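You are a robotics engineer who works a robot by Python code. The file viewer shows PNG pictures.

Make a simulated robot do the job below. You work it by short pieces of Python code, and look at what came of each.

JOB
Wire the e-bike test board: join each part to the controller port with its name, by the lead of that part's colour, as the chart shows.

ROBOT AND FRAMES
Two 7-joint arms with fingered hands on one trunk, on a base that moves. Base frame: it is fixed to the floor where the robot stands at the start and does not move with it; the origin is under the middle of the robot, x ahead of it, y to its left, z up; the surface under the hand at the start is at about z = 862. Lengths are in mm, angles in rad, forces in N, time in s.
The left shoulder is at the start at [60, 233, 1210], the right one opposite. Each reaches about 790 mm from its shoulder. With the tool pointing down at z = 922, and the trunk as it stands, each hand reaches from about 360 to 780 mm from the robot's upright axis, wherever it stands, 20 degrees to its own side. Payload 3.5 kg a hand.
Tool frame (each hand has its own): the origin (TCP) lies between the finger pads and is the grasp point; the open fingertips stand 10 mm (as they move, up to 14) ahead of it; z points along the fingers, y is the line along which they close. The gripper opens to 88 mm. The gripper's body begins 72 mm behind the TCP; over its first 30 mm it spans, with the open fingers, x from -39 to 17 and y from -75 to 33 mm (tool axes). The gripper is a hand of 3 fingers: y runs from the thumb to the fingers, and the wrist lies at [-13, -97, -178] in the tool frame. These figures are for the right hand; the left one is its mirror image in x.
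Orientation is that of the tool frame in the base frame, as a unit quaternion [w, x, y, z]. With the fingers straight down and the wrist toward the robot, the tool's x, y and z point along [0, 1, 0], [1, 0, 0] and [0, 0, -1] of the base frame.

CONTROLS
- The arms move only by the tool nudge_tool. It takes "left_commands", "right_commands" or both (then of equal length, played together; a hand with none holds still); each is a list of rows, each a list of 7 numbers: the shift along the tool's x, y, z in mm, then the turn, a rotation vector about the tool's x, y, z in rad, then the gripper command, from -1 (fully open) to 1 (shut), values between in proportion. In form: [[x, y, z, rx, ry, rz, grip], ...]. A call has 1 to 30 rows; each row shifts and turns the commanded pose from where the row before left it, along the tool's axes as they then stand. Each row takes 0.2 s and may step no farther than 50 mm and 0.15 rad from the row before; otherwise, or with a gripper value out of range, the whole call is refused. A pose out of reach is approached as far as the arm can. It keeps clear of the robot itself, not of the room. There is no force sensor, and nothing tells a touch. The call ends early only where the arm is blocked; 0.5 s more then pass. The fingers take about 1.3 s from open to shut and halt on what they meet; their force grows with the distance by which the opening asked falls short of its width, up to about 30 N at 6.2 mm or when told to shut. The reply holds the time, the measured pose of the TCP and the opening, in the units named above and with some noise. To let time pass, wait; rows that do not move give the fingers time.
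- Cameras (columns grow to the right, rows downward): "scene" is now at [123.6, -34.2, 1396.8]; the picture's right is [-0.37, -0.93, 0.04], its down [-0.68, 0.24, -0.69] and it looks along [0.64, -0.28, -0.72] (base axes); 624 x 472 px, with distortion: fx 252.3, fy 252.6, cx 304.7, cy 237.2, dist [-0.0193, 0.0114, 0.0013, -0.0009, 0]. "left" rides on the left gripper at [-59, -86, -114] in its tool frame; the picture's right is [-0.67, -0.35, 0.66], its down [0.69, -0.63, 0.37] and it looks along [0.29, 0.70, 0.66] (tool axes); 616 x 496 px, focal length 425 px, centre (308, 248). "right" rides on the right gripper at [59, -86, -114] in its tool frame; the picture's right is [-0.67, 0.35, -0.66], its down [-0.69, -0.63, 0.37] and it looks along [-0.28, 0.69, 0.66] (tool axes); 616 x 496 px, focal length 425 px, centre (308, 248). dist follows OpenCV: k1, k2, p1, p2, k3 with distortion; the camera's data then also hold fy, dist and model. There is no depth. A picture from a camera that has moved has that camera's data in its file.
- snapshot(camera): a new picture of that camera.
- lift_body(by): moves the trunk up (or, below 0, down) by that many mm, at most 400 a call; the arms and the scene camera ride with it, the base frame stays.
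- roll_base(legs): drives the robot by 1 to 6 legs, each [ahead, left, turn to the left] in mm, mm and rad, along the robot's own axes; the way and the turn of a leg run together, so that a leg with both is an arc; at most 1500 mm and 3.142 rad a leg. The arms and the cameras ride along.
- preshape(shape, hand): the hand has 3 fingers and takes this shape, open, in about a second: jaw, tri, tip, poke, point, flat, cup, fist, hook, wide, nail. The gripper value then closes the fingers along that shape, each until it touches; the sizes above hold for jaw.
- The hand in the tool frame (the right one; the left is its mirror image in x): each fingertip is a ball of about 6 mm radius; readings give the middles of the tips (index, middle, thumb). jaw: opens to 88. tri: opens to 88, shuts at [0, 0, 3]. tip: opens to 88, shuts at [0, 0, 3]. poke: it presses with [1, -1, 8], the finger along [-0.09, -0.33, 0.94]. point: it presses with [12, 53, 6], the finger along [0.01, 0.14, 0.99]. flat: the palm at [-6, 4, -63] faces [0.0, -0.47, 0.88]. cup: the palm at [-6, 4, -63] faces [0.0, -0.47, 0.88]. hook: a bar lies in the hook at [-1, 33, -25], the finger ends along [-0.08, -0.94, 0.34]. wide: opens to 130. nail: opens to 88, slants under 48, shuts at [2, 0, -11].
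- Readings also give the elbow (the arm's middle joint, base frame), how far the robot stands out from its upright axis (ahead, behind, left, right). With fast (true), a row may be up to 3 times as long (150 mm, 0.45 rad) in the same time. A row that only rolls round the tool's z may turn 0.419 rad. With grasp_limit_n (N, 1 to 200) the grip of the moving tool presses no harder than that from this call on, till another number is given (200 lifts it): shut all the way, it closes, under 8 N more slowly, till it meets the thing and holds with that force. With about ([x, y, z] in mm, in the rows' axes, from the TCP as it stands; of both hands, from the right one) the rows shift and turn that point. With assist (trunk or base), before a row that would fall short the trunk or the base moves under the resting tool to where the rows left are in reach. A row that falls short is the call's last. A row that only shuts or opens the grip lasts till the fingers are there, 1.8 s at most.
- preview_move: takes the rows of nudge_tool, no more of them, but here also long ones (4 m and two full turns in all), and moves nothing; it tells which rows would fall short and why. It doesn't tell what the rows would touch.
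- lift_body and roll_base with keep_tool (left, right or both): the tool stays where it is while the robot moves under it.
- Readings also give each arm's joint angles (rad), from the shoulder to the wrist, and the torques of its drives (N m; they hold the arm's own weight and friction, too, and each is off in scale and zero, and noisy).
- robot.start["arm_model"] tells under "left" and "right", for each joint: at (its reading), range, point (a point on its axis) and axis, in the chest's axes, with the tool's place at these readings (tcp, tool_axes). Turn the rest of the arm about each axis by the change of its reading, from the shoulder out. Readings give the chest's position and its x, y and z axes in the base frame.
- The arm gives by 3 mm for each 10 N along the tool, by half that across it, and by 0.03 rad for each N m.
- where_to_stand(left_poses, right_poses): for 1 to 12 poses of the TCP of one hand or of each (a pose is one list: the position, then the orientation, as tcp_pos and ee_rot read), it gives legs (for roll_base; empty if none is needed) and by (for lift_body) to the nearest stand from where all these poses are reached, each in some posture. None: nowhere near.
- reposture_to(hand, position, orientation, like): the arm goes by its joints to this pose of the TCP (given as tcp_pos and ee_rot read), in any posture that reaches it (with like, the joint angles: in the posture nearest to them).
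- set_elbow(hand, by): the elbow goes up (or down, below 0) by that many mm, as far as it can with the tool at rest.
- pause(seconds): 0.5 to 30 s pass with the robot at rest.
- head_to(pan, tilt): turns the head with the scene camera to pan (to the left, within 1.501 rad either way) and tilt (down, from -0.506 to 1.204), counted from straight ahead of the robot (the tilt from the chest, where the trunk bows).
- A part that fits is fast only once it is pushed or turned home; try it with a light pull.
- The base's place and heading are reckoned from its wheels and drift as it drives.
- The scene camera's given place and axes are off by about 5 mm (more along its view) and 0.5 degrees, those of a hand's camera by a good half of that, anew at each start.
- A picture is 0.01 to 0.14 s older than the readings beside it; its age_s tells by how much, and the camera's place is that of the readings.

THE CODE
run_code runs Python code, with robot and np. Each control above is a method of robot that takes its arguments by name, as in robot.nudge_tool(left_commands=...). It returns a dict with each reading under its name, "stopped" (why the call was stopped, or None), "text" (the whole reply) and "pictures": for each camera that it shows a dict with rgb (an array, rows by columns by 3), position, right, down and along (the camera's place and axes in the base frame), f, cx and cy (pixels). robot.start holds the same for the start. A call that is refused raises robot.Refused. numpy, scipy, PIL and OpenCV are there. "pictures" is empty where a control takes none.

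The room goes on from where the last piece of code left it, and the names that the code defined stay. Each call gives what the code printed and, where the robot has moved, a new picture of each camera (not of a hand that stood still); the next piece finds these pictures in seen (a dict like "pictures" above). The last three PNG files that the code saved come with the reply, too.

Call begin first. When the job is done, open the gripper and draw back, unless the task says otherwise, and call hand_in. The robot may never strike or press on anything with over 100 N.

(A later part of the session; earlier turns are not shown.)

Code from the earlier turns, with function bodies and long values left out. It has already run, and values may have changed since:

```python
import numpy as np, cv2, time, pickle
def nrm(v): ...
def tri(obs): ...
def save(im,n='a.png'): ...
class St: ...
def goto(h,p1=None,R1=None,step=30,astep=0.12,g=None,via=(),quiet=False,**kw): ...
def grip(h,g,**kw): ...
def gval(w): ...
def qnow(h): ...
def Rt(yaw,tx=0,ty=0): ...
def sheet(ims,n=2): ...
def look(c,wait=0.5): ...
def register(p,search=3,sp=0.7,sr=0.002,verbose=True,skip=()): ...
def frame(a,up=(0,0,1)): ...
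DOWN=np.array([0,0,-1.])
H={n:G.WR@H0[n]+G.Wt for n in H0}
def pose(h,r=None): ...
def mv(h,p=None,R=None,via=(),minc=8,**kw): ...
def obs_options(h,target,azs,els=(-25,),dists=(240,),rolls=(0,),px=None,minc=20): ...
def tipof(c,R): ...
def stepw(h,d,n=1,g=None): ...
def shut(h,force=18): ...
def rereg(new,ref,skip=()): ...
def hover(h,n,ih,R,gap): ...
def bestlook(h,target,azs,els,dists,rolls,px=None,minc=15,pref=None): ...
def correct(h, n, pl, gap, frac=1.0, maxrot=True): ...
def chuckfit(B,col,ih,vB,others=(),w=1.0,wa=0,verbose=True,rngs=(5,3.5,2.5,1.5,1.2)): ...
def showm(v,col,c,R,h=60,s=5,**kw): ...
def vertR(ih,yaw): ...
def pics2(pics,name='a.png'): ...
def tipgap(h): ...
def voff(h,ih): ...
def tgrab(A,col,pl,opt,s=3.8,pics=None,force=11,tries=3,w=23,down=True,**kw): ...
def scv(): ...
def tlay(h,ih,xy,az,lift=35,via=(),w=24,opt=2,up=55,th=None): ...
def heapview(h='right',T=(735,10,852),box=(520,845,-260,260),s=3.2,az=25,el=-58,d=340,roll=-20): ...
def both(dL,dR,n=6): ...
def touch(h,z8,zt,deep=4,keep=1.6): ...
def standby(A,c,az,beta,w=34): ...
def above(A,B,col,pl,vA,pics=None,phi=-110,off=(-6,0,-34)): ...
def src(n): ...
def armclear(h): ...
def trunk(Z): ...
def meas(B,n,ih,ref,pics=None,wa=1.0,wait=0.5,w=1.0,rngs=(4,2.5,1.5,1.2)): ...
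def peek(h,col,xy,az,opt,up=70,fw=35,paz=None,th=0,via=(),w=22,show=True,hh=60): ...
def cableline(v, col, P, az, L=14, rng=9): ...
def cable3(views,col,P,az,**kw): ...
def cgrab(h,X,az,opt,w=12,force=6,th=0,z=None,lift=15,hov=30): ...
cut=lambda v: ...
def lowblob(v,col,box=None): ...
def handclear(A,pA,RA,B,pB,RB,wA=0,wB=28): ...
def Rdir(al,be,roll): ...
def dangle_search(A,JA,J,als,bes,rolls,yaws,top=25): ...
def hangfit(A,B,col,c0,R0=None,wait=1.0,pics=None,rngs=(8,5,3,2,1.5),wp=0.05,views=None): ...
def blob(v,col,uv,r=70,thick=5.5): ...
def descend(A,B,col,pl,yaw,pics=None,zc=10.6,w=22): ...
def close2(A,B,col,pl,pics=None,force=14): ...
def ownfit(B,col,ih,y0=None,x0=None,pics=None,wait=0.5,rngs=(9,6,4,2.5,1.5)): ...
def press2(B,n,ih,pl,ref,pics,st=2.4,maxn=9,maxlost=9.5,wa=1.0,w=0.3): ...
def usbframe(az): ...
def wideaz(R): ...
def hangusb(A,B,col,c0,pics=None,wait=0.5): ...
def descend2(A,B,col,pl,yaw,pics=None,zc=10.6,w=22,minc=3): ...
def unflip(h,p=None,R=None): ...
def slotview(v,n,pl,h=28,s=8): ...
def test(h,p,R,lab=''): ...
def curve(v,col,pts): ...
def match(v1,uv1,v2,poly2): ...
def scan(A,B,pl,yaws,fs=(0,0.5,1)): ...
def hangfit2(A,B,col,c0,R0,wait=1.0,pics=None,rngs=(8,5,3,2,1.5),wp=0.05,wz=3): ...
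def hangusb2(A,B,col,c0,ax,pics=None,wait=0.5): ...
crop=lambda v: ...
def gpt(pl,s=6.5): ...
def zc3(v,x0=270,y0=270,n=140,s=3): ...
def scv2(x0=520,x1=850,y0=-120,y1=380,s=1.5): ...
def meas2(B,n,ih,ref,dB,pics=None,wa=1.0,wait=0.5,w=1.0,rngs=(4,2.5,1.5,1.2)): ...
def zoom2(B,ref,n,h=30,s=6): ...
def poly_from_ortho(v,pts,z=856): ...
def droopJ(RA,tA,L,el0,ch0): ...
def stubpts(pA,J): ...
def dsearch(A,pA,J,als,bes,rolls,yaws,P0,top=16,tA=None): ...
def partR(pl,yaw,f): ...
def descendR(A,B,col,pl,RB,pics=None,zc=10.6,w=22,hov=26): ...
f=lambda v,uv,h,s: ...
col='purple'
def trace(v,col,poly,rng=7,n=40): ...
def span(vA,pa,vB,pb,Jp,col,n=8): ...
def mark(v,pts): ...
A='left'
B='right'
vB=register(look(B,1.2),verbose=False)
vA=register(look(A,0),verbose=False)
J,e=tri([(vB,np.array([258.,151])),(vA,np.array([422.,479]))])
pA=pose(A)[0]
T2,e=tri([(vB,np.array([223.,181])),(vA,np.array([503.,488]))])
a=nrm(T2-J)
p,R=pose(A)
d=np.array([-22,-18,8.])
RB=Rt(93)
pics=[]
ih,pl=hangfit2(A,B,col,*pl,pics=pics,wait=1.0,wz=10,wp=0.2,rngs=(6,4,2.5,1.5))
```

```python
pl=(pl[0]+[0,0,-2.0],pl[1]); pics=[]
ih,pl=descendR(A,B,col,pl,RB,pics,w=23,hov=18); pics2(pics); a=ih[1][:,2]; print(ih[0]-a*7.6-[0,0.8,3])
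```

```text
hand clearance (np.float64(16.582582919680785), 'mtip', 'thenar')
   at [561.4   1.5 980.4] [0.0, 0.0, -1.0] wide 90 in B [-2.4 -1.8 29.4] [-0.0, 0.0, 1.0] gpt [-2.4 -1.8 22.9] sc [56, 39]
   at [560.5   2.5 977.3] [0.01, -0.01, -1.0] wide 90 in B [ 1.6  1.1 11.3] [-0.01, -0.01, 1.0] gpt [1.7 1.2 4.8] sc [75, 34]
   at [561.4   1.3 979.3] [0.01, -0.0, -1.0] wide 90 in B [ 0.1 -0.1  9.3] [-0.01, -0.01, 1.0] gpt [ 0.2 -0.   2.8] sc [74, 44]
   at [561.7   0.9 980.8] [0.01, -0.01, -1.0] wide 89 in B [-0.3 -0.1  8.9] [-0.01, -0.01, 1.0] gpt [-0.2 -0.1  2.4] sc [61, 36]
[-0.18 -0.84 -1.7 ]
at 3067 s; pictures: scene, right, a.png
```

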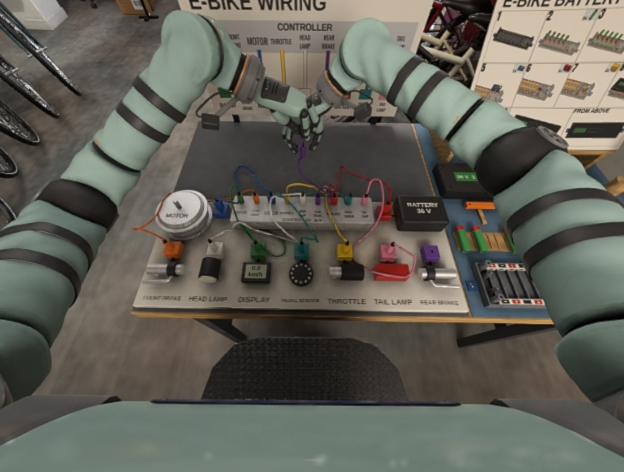

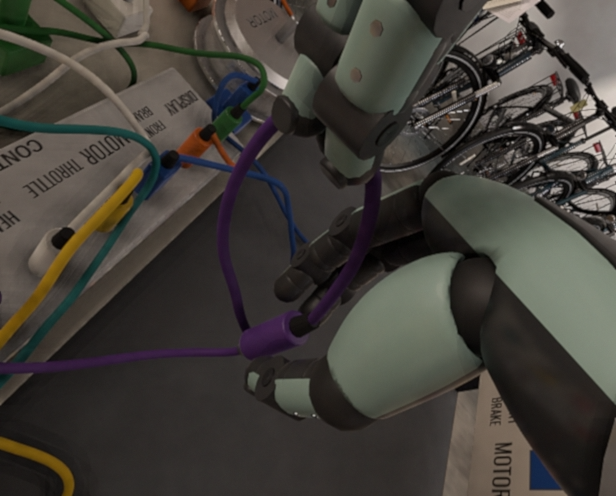

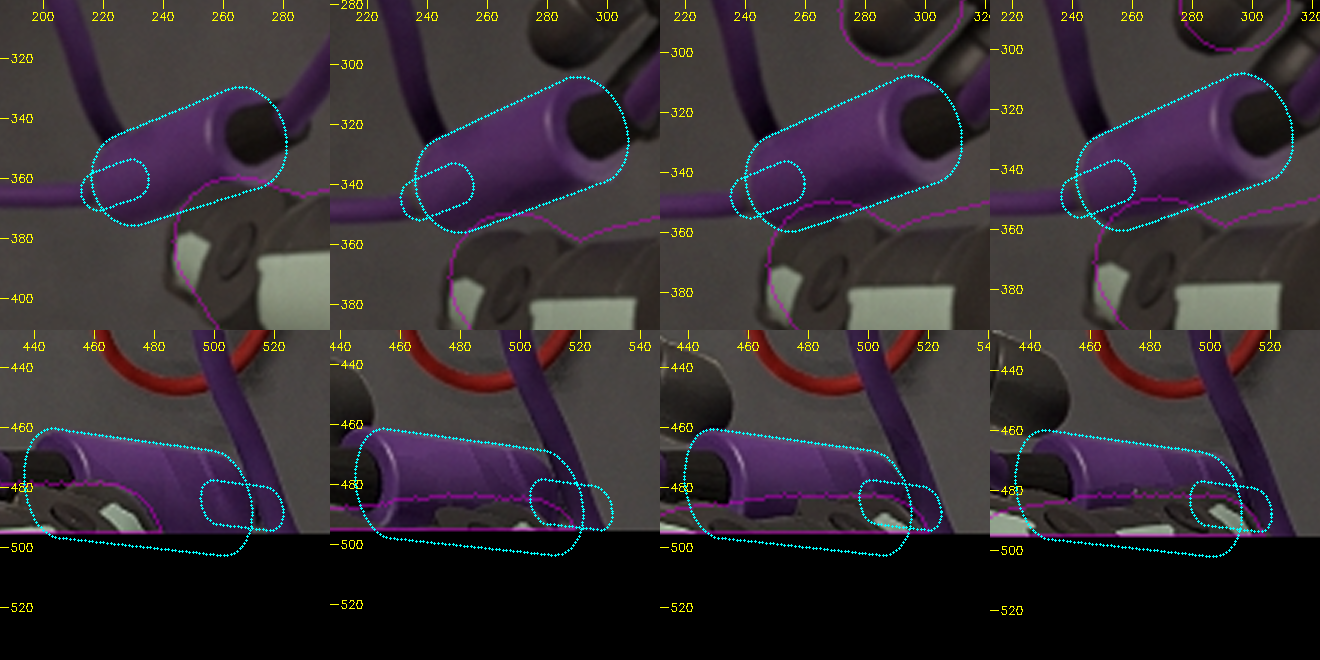

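```python
stepw(B,[0,0,-1.3],1); shut(B,13); print(tipgap(B))
vB=look(B,0.5); ihB,plB,V=chuckfit(B,col,(np.array([0,0.5,10.6]),ih[1]),vB,[],w=1,wa=0.3)
save(showm(V[0],col,*plB,h=55,s=5),'a.png')
```

```text
width 6.0 [[8.2, 5.4, 3.1], [-7.4, 8.9, 3.4], [0.1, -8.3, 2.6]]
(np.float64(15.450000000000001), np.float64(-0.5750000000000002))
purple c [561.05  -0.33 978.25] axis [0.062, -0.048, -0.997] az -37.6 n [(27, 129)] mad 0.17 
   in B [-1.88  0.19 11.29] [-0.058, -0.054, 0.997] w 6.0
at 3074 s; pictures: scene, right, a.png
```

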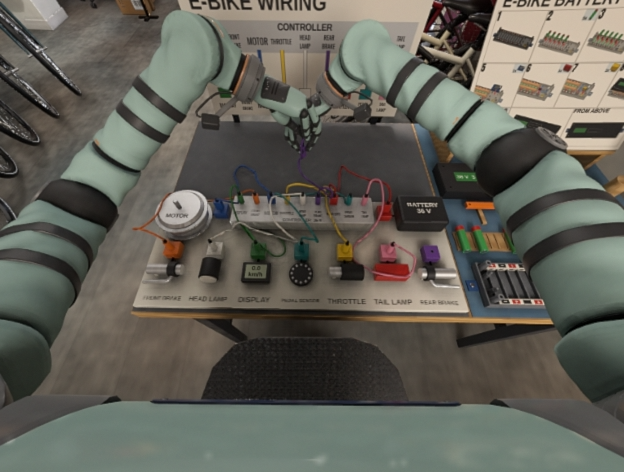

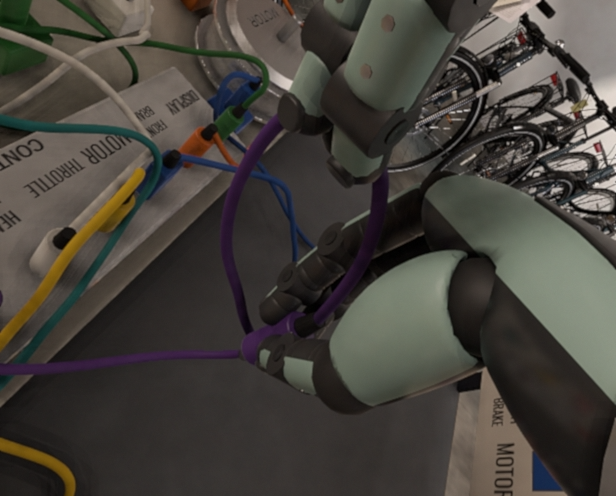

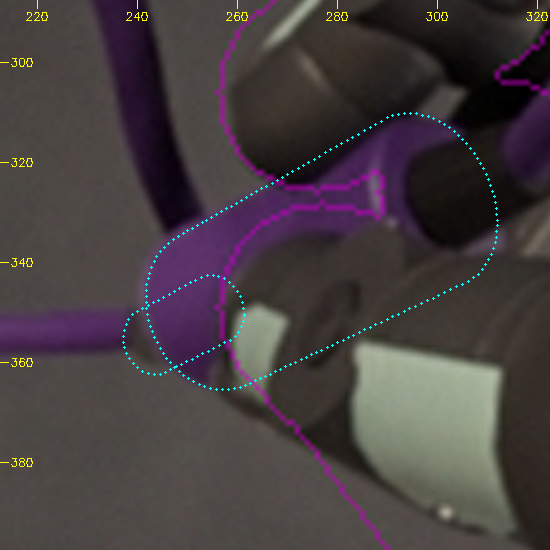

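```python
grip(B,gval(22)); pics=[]
ih,pl=hangfit2(A,B,col,np.array([561.4,1.3,979.2]),frame(DOWN,(1,0,0)),pics=pics,wait=1.0,wz=20,wp=0.6,rngs=(4,2.5,1.5))
d=ih[0]-[0.3,0.5,10.3]; print(d); stepw(B,pose(B)[1]@d,2)
ih,pl=hangfit2(A,B,col,*pl,pics=pics,wait=0.5,wz=20,wp=0.6,rngs=(4,2.5,1.5))
shut(B,13); print(tipgap(B))
vB=look(B,0.5); ihB,plB,V=chuckfit(B,col,(np.array([0,0.5,10.6]),ih[1]),vB,[],w=1,wa=0.3)
save(sheet(pics+[showm(V[0],col,*plB,h=55,s=3)],5),'a.png')
```

```text
at [560.9   1.1 976.8] [0.0, 0.01, -1.0] wide 90 in B [-1.8  1.6 12.8] [-0.0, 0.01, 1.0] gpt [-1.8  1.6  6.3] sc [62, 35]
[-2.12  1.15  2.46]
   at [560.7   1.4 976.7] [0.01, -0.0, -1.0] wide 90 in B [ 1.1  1.  11.3] [-0.01, -0.01, 1.0] gpt [1.1 1.  4.8] sc [71, 35]
width 2.1 [[9.2, 12.6, 4.7], [-7.6, 4.6, 2.0], [-0.7, -5.5, 1.3]]
(np.float64(14.1), np.float64(1.5499999999999998))
purple c [559.92   2.8  978.3 ] axis [0.086, -0.019, -0.996] az -12.6 n [(45, 126)] mad 0.23 
   in B [1.76 2.41 9.65] [-0.084, -0.026, 0.996] w 2.1
at 3083 s; pictures: scene, right, a.png
```

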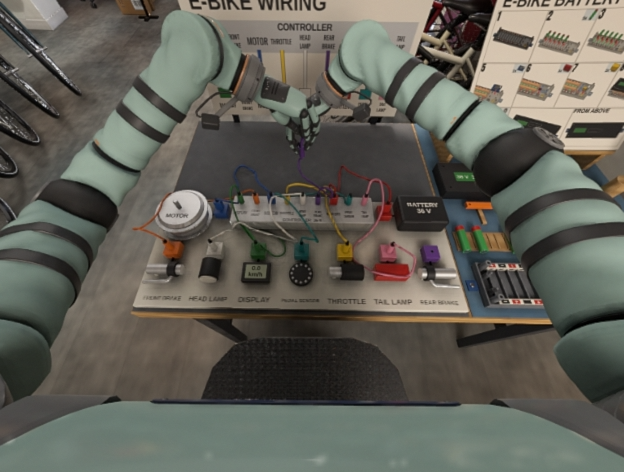

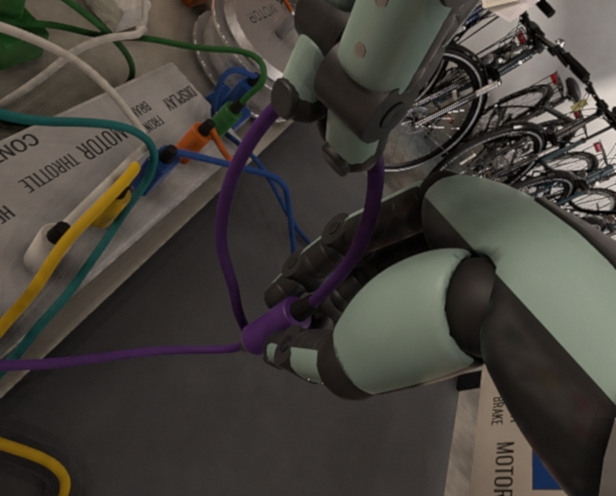

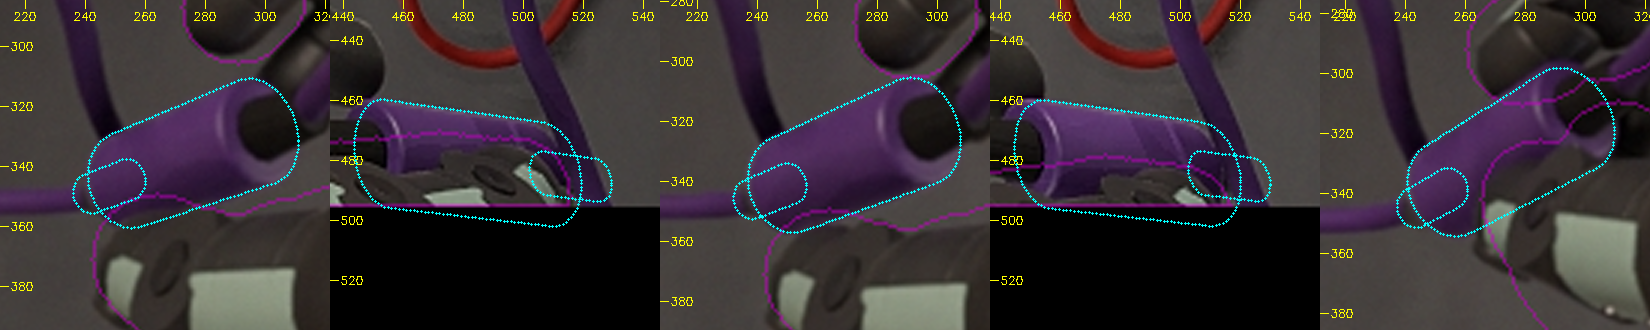

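```python
grip(B,gval(22)); pics=[]; stepw(B,pose(B)[1]@np.array([1.9,0,-0.8]),2)
ih,pl=hangfit2(A,B,col,*pl,pics=pics,wait=1.0,wz=20,wp=0.6,rngs=(4,2.5,1.5))
shut(B,13); print(tipgap(B))
vB=look(B,0.5); ihB,plB,V=chuckfit(B,col,(np.array([0,0.5,10.6]),ih[1]),vB,[],w=1,wa=0.3)
save(sheet(pics+[showm(V[0],col,*plB,h=55,s=3)],3),'a.png')
```

```text
at [560.8   1.3 976.1] [0.13, 0.02, -0.99] wide 90 in B [-0.5  0.5 12.2] [-0.13, 0.01, 0.99] gpt [0.4 0.5 5.7] sc [60, 32]
width 7.5 [[7.4, 8.9, 3.1], [-6.4, 7.9, 2.6], [-0.1, -8.7, 2.6]]
(np.float64(17.1), np.float64(-0.14999999999999947))
purple c [561.07   1.78 975.01] axis [0.149, -0.028, -0.988] az -10.6 n [(38, 124)] mad 0.14 
   in B [-0.9   0.99 13.3 ] [-0.146, -0.038, 0.989] w 7.5
at 3090 s; pictures: scene, right, a.png
```

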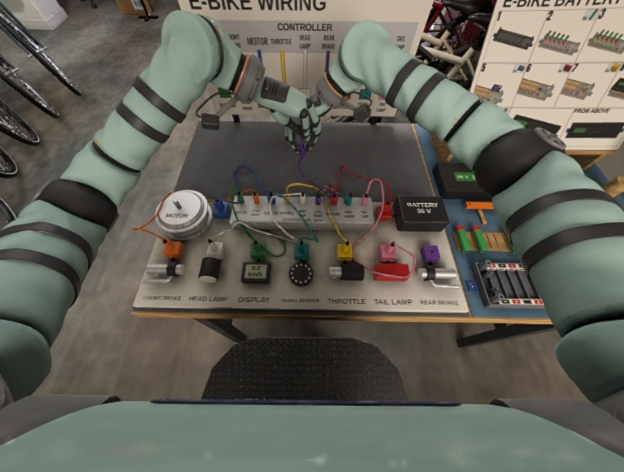

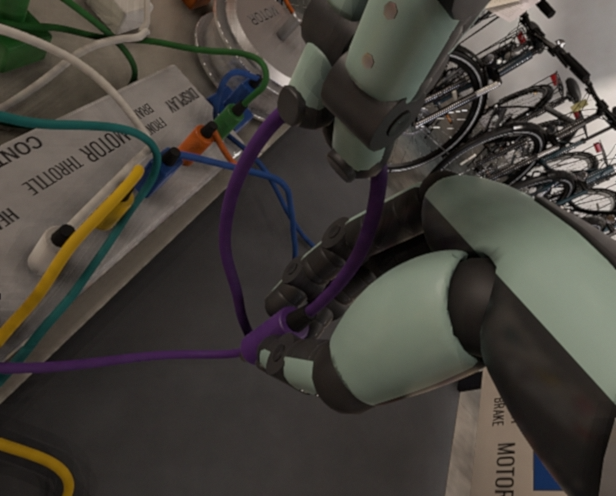

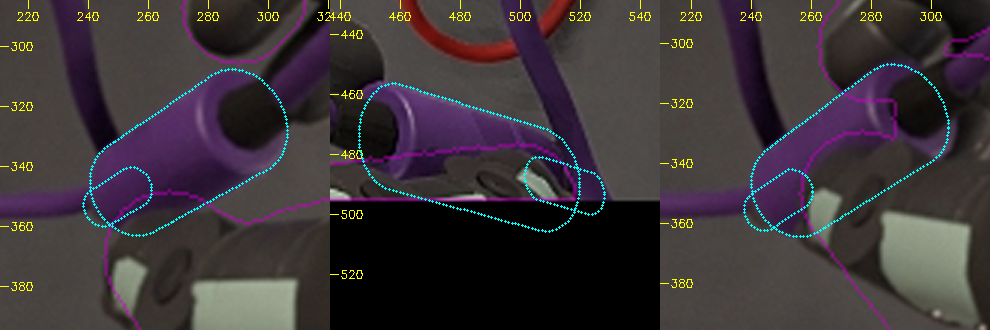

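```python
grip(A,gval(20)); p,R=pose(A); goto(A,p-R[:,2]*45,R,step=10,quiet=True); print(tipgap(B))
ihB=(np.array([-0.3,0,11.5]),ihB[1]); n='s_purple'
mv(A,[450,130,1085],R,quiet=True,minc=5)
mv(B,[540,-70,1040],vertR(ihB,75),step=12,astep=0.07,quiet=True); print(tipgap(B))
for yaw in(-10,10,25,40,55,70):
    R=vertR(ihB,yaw); test(B,hover(B,n,ihB,R,-8),R,str(yaw))
vA=look(A,0.5)
```

```text
(np.float64(17.1), np.float64(-0.14999999999999947))
(np.float64(15.649999999999999), np.float64(-0.8749999999999996))
-10 right [ 362. -287.  911.] None
10 right [ 363. -287.  911.] (np.float64(1.7), array([ 0.14,  1.57, -0.43,  2.43,  0.95, -0.9 ,  1.35]), [(9.1, 'ttip', 'parts')])
25 right [ 363. -287.  911.] (np.float64(2.08), array([ 0.45,  1.72, -0.81,  2.36,  1.08, -0.54,  0.93]), [(9.5, 'ttip', 'parts')])
40 right [ 363. -287.  911.] (np.float64(1.88), array([ 0.4 ,  1.68, -0.71,  2.25,  1.66, -0.54,  0.17]), [(10.2, 'ttip', 'parts')])
55 right [ 364. -287.  911.] (np.float64(0.77), array([ 0.33,  1.56, -0.55,  2.13,  2.05, -0.8 , -0.27]), [(11.4, 'ttip', 'parts')])
70 right [ 364. -286.  911.] (np.float64(0.32), array([ 0.35,  1.42, -0.46,  2.02,  2.23, -1.14, -0.46]), [(13.2, 'ttip', 'parts')])
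at 3097 s; pictures: scene, right, left
```

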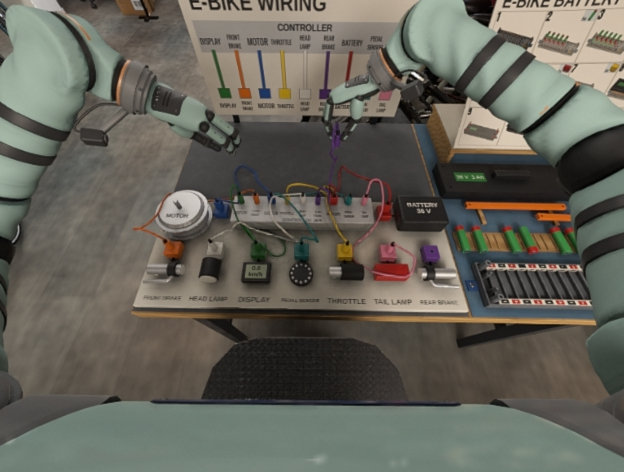

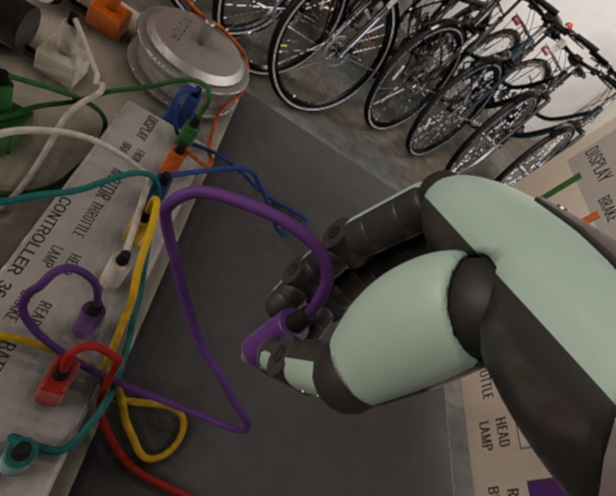

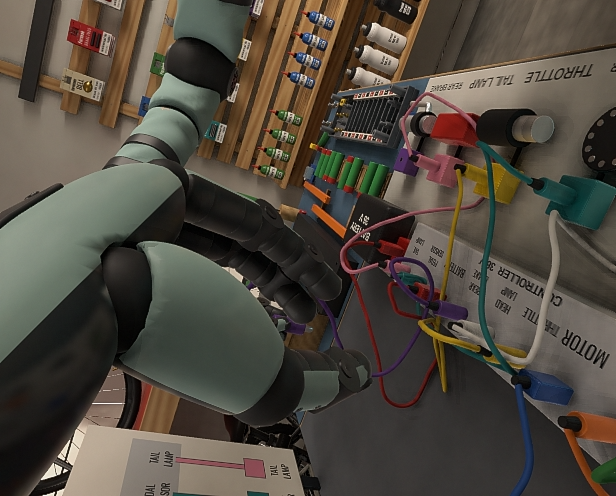

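```python
R=vertR(ihB,70)
mv(B,[520,-25,1090],R,step=12,astep=0.07,quiet=True); trunk(1215)
mv(A,[420,190,1100],pose(A)[1],quiet=True)
mv(B,[420,-15,1105],R,step=12,quiet=True); a1=look(A,0.3 if False else 0)
mv(B,[350,-30,1105],R,step=12,quiet=True); print(tipgap(B),qnow(B)); a2=look(A,0.5); b2=look(B,0)
save(sheet([np.clip(v['rgb']*1.4,0,255).astype(np.uint8) for v in(a1,a2)]),'a.png')
```

```text
trunk [  -6.  -11. 1214.] (180.3, 'arm3', 'parts') (204.3, 'arm10', 'stand')
(np.float64(16.5), np.float64(-0.9499999999999993)) [ 1.42  1.02 -1.04  2.2   1.94 -1.15  0.65]
at 3106 s; pictures: scene, right, left, a.png
```

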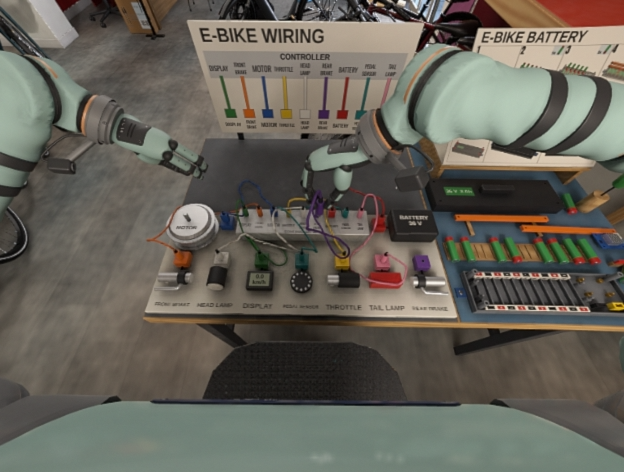

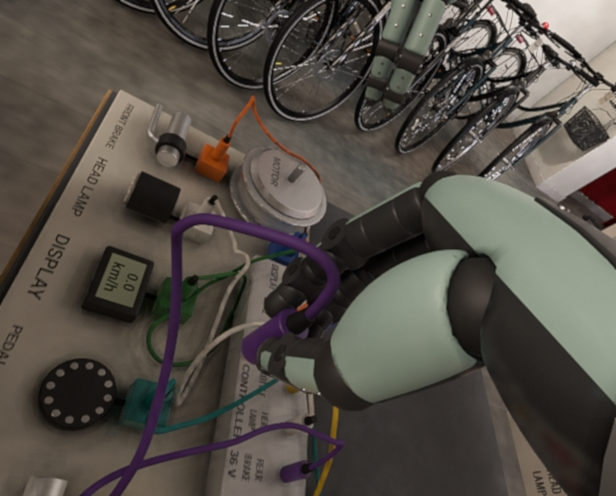

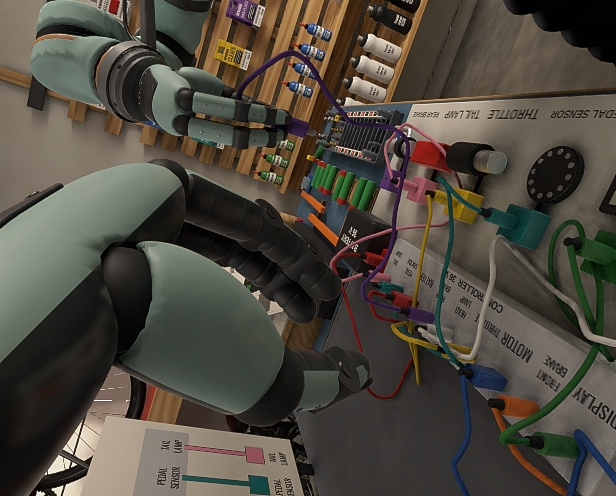

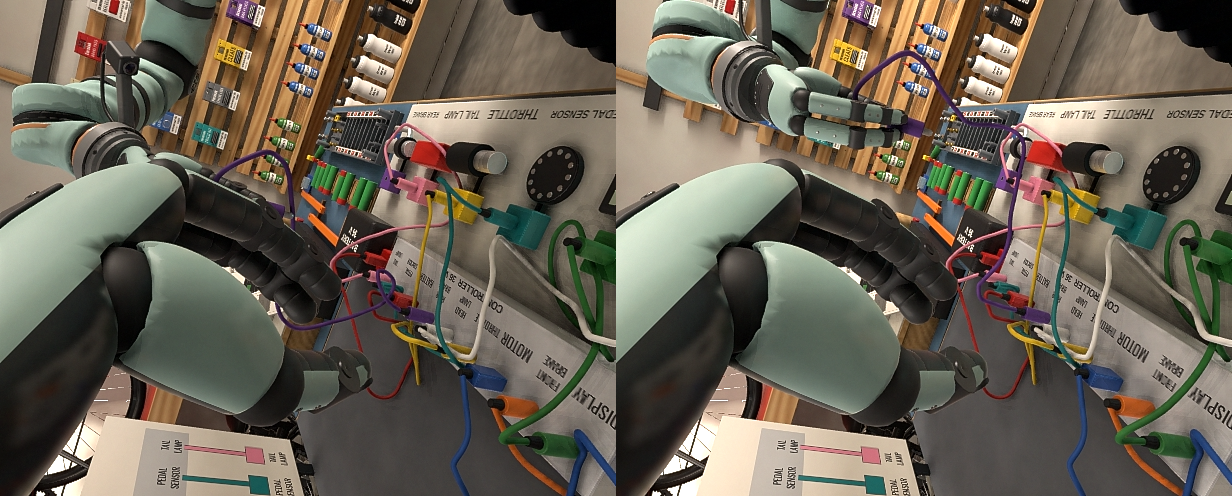

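```python
R=vertR(ihB,68)
mv(B,[385,-150,1070],R,step=12,quiet=True); a1=look(A,0)
mv(B,[375,-250,1010],R,step=12,quiet=True); print(tipgap(B))
mv(B,hover(B,n,ihB,R,45),R,step=10,quiet=True,minc=3); print(tipgap(B),qnow(B)); a2=look(A,0.5)
o=obs_options(A,H[n]+[0,0,8],[-50,-62,-75,-88],[-28,-36],[240,280,320],[60],(470,200),15)
for c in sorted(o,key=lambda c:c[0])[:12]: print(round(c[0],2),c[1:5],c[7])
save(sheet([np.clip(v['rgb']*1.4,0,255).astype(np.uint8) for v in(a1,a2)]),'a.png')
```

```text
(np.float64(16.6), np.float64(-1.0))
(np.float64(16.6), np.float64(-1.0)) [ 0.63  1.57 -0.83  2.03  2.33 -0.95 -0.54]
0.0 (-75, -36, 280, 60) (63.7, 'ipip', 'right_imcp')
0.0 (-88, -36, 280, 60) (61.8, 'ipip', 'right_imcp')
0.0 (-88, -36, 320, 60) (87.7, 'ttip', 'rel_c_pink')
0.09 (-75, -36, 320, 60) (88.2, 'ttip', 'rel_s_yellow')
0.11 (-75, -36, 240, 60) (33.2, 'ipip', 'right_ipip')
0.12 (-88, -28, 320, 60) (71.2, 'arm8', 'rel_s_white')
0.13 (-88, -28, 280, 60) (58.9, 'ttip', 'rel_c_pink')
0.19 (-88, -36, 240, 60) (32.2, 'ipip', 'right_mpip')
0.22 (-88, -28, 240, 60) (45.4, 'ipip', 'right_mpip')
0.29 (-62, -36, 280, 60) (63.7, 'itip', 'rel_s_pink')
0.39 (-62, -36, 240, 60) (34.1, 'ipip', 'right_ipip')
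0.59 (-75, -28, 280, 60) (55.3, 'itip', 'rel_s_pink')
at 3114 s; pictures: scene, right, a.png
```

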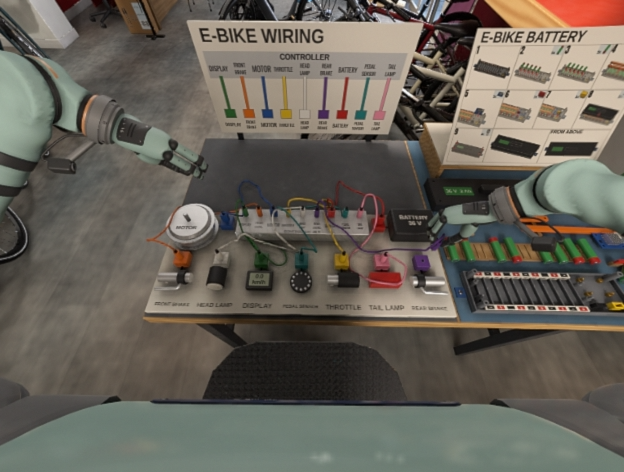

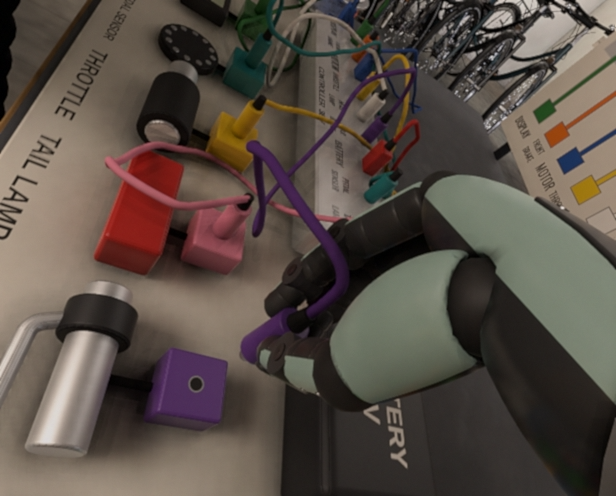

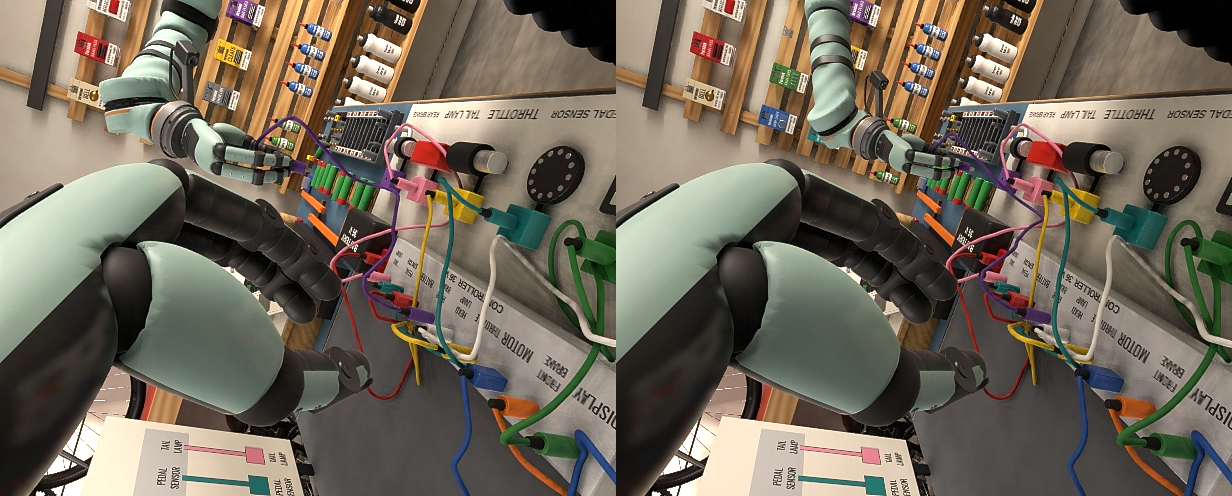

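```python
for c in o:
    if c[0]<0.7: print(c[1:5],c[5].round())
ref=bestlook(A,H[n]+[0,0,8],[-72],[-37],[275],[60])
R=vertR(ihB,68); mv(B,hover(B,n,ihB,R,18),R,step=8,quiet=True,minc=2)
pics=[]; ihB,pl,e=meas(B,n,ihB,ref,pics,wa=0.2,w=0.3,rngs=(7,4,2.5,1.5,1.2)); pics2(pics); print(tipgap(B))
```

```text
(-50, -36, 280, 60) [ 342. -165.  993.]
(-62, -36, 240, 60) [ 383. -192.  969.]
(-62, -36, 280, 60) [ 367. -163.  993.]
(-62, -36, 320, 60) [ 352. -135. 1016.]
(-75, -28, 240, 60) [ 401. -189.  958.]
(-75, -28, 280, 60) [ 391. -155.  977.]
(-75, -36, 240, 60) [ 403. -199.  969.]
(-75, -36, 280, 60) [ 395. -168.  993.]
(-75, -36, 320, 60) [ 386. -136. 1016.]
(-88, -28, 240, 60) [ 421. -200.  958.]
(-88, -28, 280, 60) [ 420. -165.  977.]
(-88, -28, 320, 60) [ 419. -130.  996.]
(-88, -36, 240, 60) [ 422. -210.  969.]
(-88, -36, 280, 60) [ 420. -178.  993.]
(-88, -36, 320, 60) [ 419. -145. 1016.]
view (-72, -37, 275, 60) [ 0.93  0.2  -0.92  1.82  1.04 -1.25  0.26]
left reg 1 rms 0.01 d [-0.29 -0.17  0.1 ] [ 0.34 -0.68 -0.2 ]
tip-hole [-2.8  0.  21.2] gap 29.6 lean [-4.5  0.3]  ih [ 0.4 -0.7  9.7] z 938.1 w 5.3
(np.float64(16.85), np.float64(-0.8750000000000004))
at 3120 s; pictures: scene, right, left, a.png
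```

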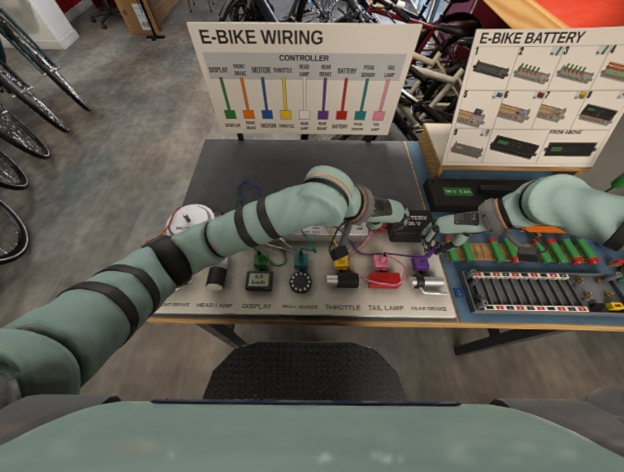

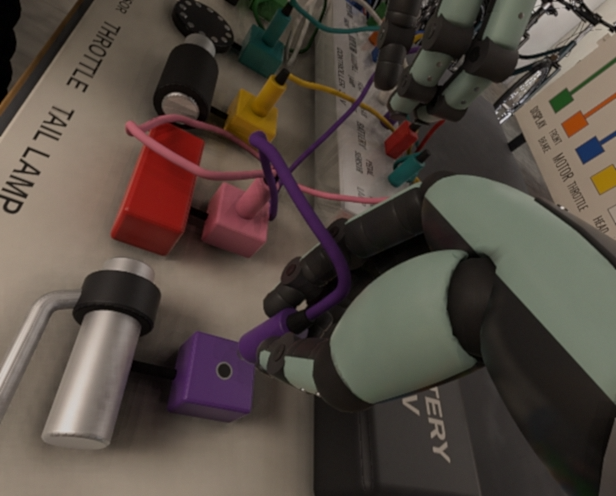

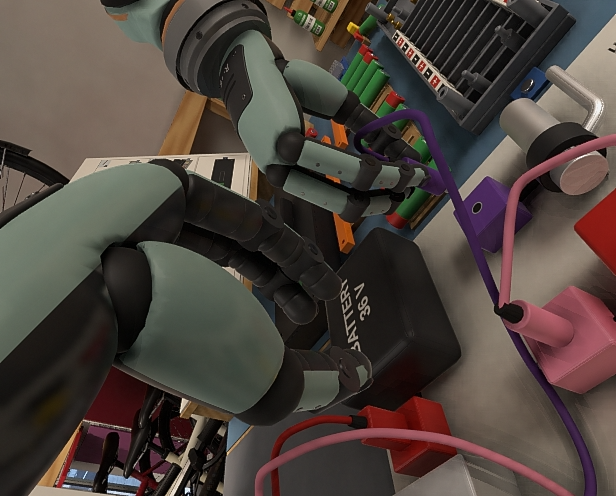

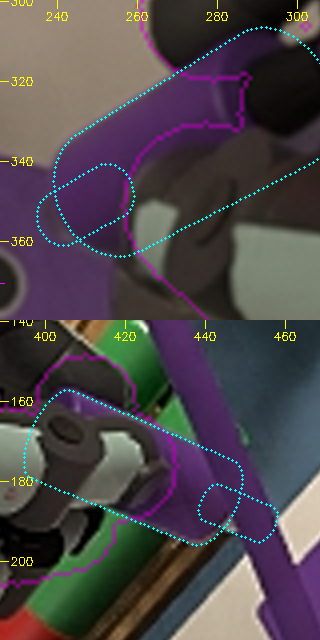

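```python
ref=bestlook(A,H[n]+[0,0,8],[-74],[-29],[280],[60])
pics=[]; correct(B,n,pl,9,frac=0.7); ihB,pl,e=meas(B,n,ihB,ref,pics,wa=0.5,w=0.3)
z=zoom2(B,ref,n,h=40,s=4); save(sheet(pics+z,2),'a.png'); print(tipgap(B))
```

```text
view (-74, -29, 280, 60) [ 0.8   0.29 -0.9   1.89  1.   -1.03  0.08]
left reg 1 rms 0.01 d [-0.05  0.3   0.05] [-0.66 -0.15  0.25]
tip-hole [-1.   0.9  8.1] gap 16.5 lean [-2.1  1.1]  ih [ 0.4 -0.6  9.7] z 925.3 w 4.0
(np.float64(17.8), np.float64(-1.1999999999999997))
at 3124 s; pictures: scene, right, left, a.png
```

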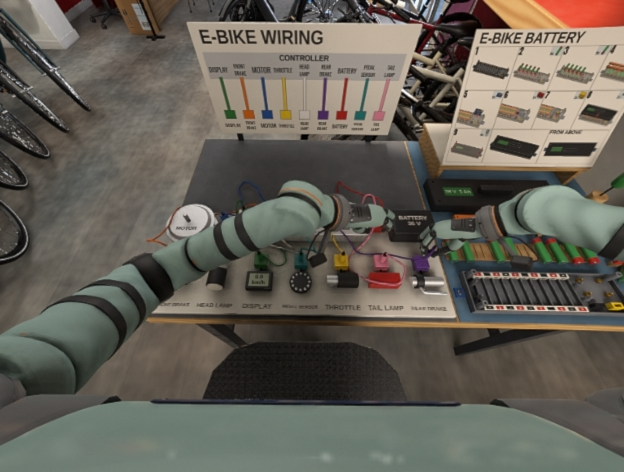

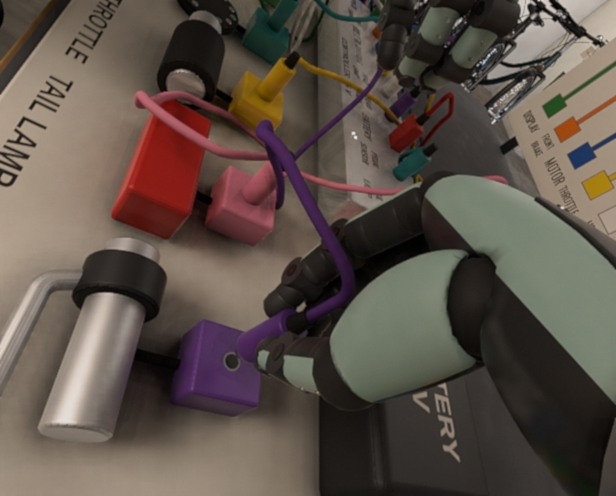

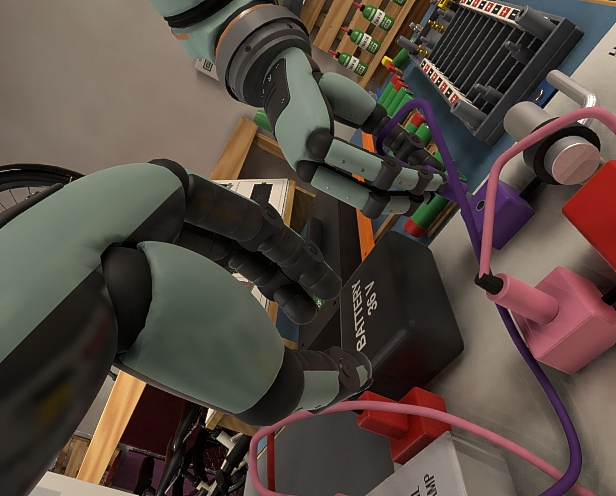

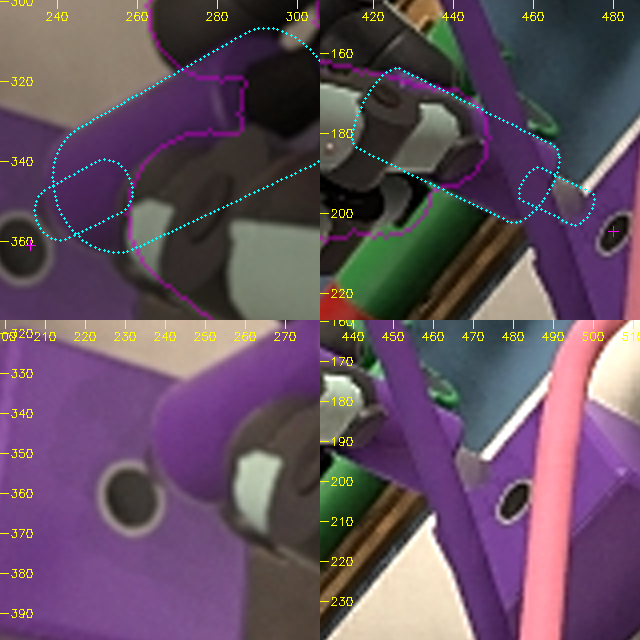

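```python
def meas3(B,n,ih,ref,pics,wa=1,w=0.3):
    L=rereg(look(ref['cam'],0.5),ref,[n]); vB=register(look(B,0),verbose=True)
    ih,pl,V=chuckfit(B,n[2:],ih,vB,[L],w=w,wa=wa,verbose=False,rngs=(4,2.5,1.5,1.2)); e=tipof(*pl)-H[n]
    print('tip-hole',e.round(1),'lean',np.degrees(pl[1][:2,2]).round(1),'ih',ih[0].round(1),'z %.1f'%pose(B)[0][2]); pics+=[showm(x,n[2:],*pl,h=40,s=4,extra=[H[n]]) for x in V]
    return ih,pl,e
pics=[]; ihB,pl,e=meas3(B,n,ihB,ref,pics)
correct(B,n,pl,5.5,frac=0.5); ihB,pl,e=meas3(B,n,ihB,ref,pics,wa=1.5)
stepw(B,[-e[0]*0.8,-e[1]*0.8,2.2-e[2]],2); ihB,pl,e=meas(B,n,ihB,ref,pics,wa=2,w=0.3)
z=zoom2(B,ref,n,h=27,s=6); save(sheet(pics[0::2]+[z[0]]+pics[1::2]+[z[1]],4),'a.png')
```

```text
right reg 1 rms 0.00 d [0.16 0.02 0.02] [-0.02  0.24 -0.07]
tip-hole [-0.8  0.8  7.1] lean [-2.   1.4] ih [ 1.  -1.8  9.9] z 924.6
right reg 1 rms 0.02 d [1.2  0.02 0.15] [ 0.02  1.44 -0.35]
tip-hole [-0.9 -0.5  5.7] lean [-1.2  0.9] ih [ 0.7 -1.3 10.8] z 923.5
tip-hole [ 0.8 -0.6  2.6] gap 11.1 lean [-0.6  0.6]  ih [-0.6 -0.4 11.2] z 920.6 w 5.8
at 3127 s; pictures: scene, right, a.png
```

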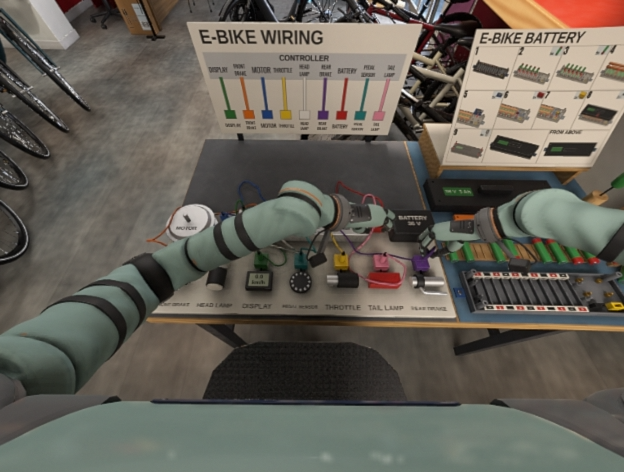

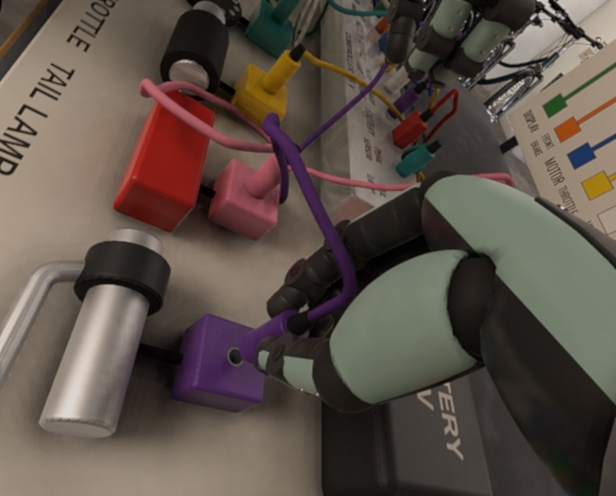

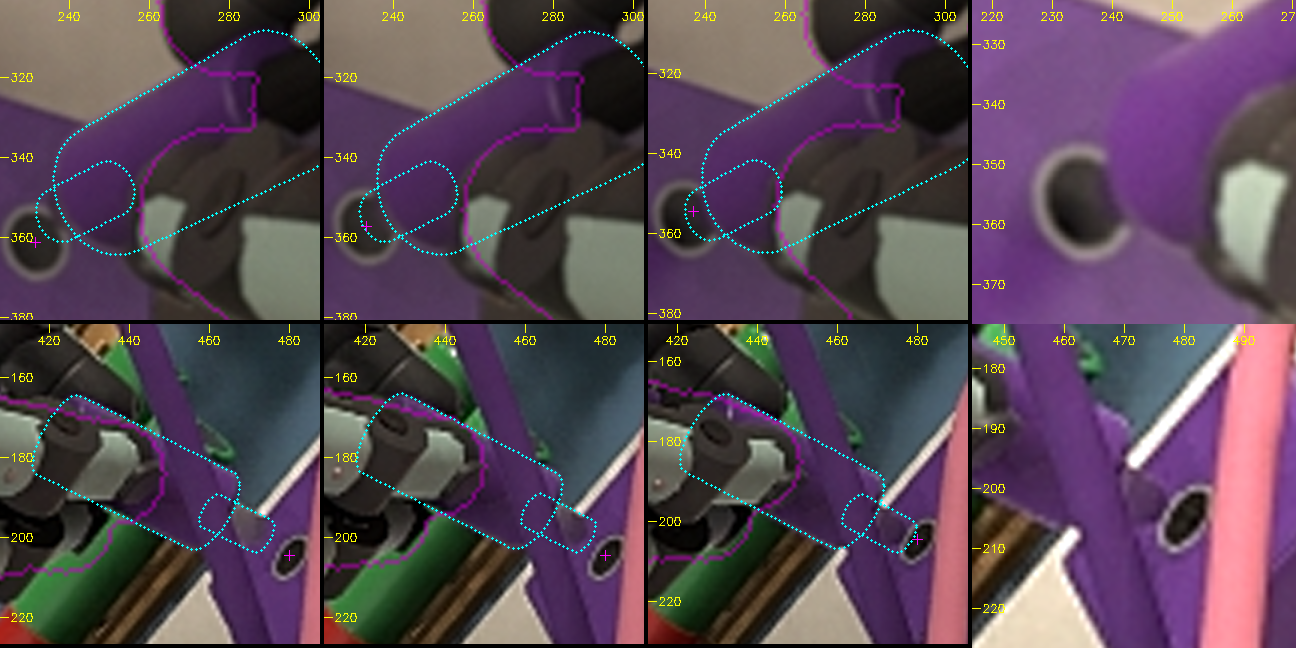

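```python
stepw(B,[-0.4,0.2,-2.0],2); pics=[]; ihB,pl,e=meas(B,n,ihB,ref,pics,wa=2,w=0.3)
z=zoom2(B,ref,n,h=20,s=8); save(sheet(pics+z,2),'a.png')
```

```text
tip-hole [1.5 1.  2. ] gap 10.5 lean [0.3 1. ]  ih [-0.1 -1.5  9.9] z 918.4 w 6.9
at 3129 s; pictures: scene, a.png
```

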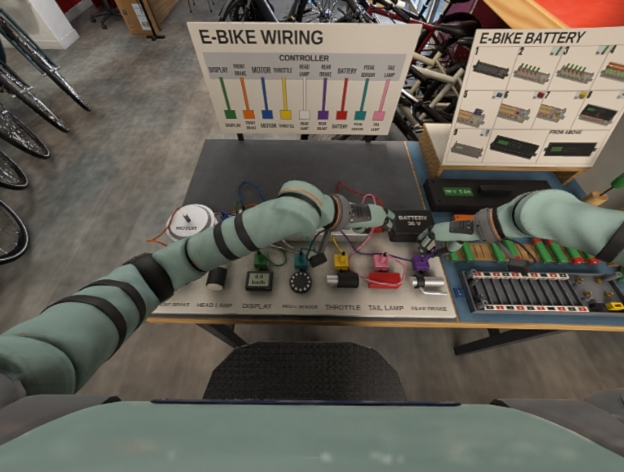

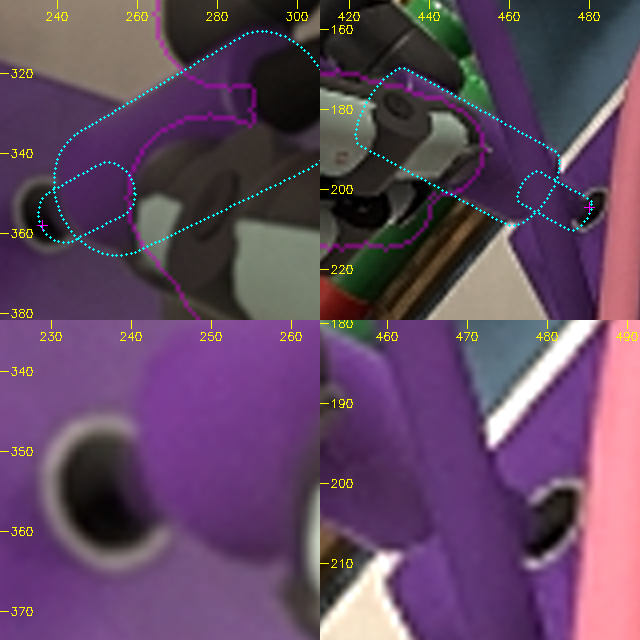

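```python
stepw(B,[-0.8,0,6],2); ref=bestlook(A,H[n]+[0,0,8],[-64],[-41],[265],[60])
pics=[]; ihB=(np.array([0.2,-0.9,10.3]),ihB[1]); ihB,pl,e=meas3(B,n,ihB,ref,pics,wa=1.5)
z=zoom2(B,ref,n,h=27,s=6); save(sheet(pics+z,2),'a.png')
```

```text
view (-64, -41, 265, 60) [ 0.99  0.17 -0.98  1.85  0.95 -1.4   0.57]
left reg 0 rms -1.00 d [0. 0. 0.] [0. 0. 0.]
right reg 1 rms 0.01 d [0.85 0.13 0.1 ] [-0.15  1.13 -0.32]
tip-hole [-1.9 -0.4  8.5] lean [-0.5  0.9] ih [ 1.  -2.3 10.3] z 924.9
at 3133 s; pictures: scene, right, left, a.png
```

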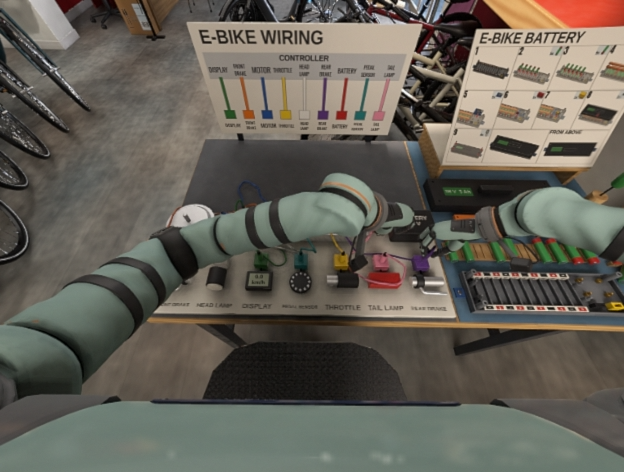

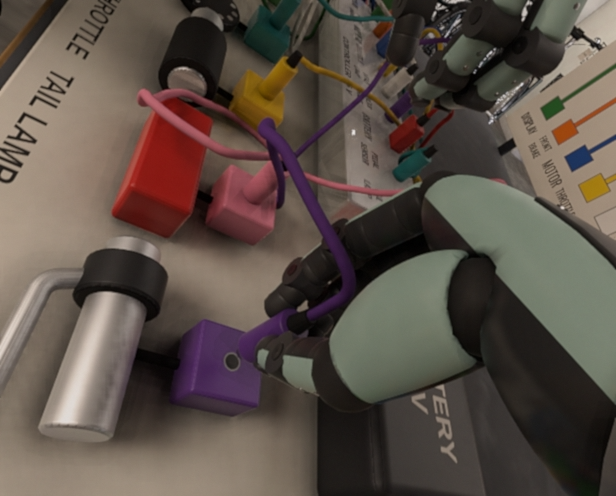

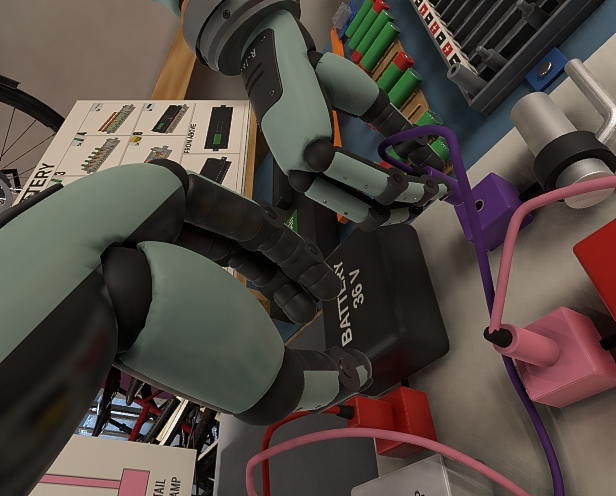

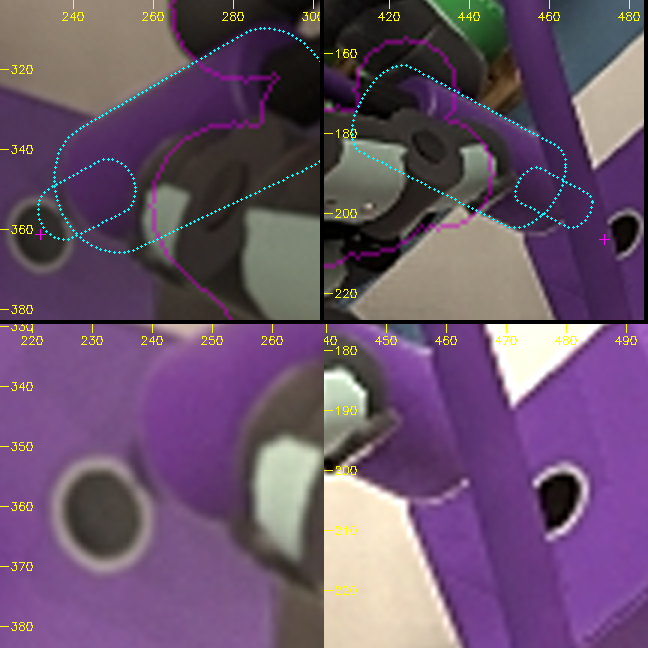

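```python
ref=bestlook(A,H[n]+[0,0,8],[-92],[-38],[265],[60])
pics=[]; ihB=(np.array([0.2,-0.9,10.3]),ihB[1]); ihB,pl,e=meas3(B,n,ihB,ref,pics,wa=1.5)
z=zoom2(B,ref,n,h=27,s=6); save(sheet(pics+z,2),'a.png')
```

```text
view (-92, -38, 265, 60) [ 1.13  0.19 -0.93  1.44  1.61 -1.07 -0.41]
left reg 1 rms 0.03 d [-1.75  0.35  0.48] [-0.8  -3.18  0.06]
right reg 1 rms 0.01 d [0.88 0.16 0.09] [-0.2   1.17 -0.34]
tip-hole [-0.3  0.8  7.8] lean [-0.4  1.4] ih [-0.1 -0.8 11. ] z 924.9
at 3136 s; pictures: scene, left, a.png
```

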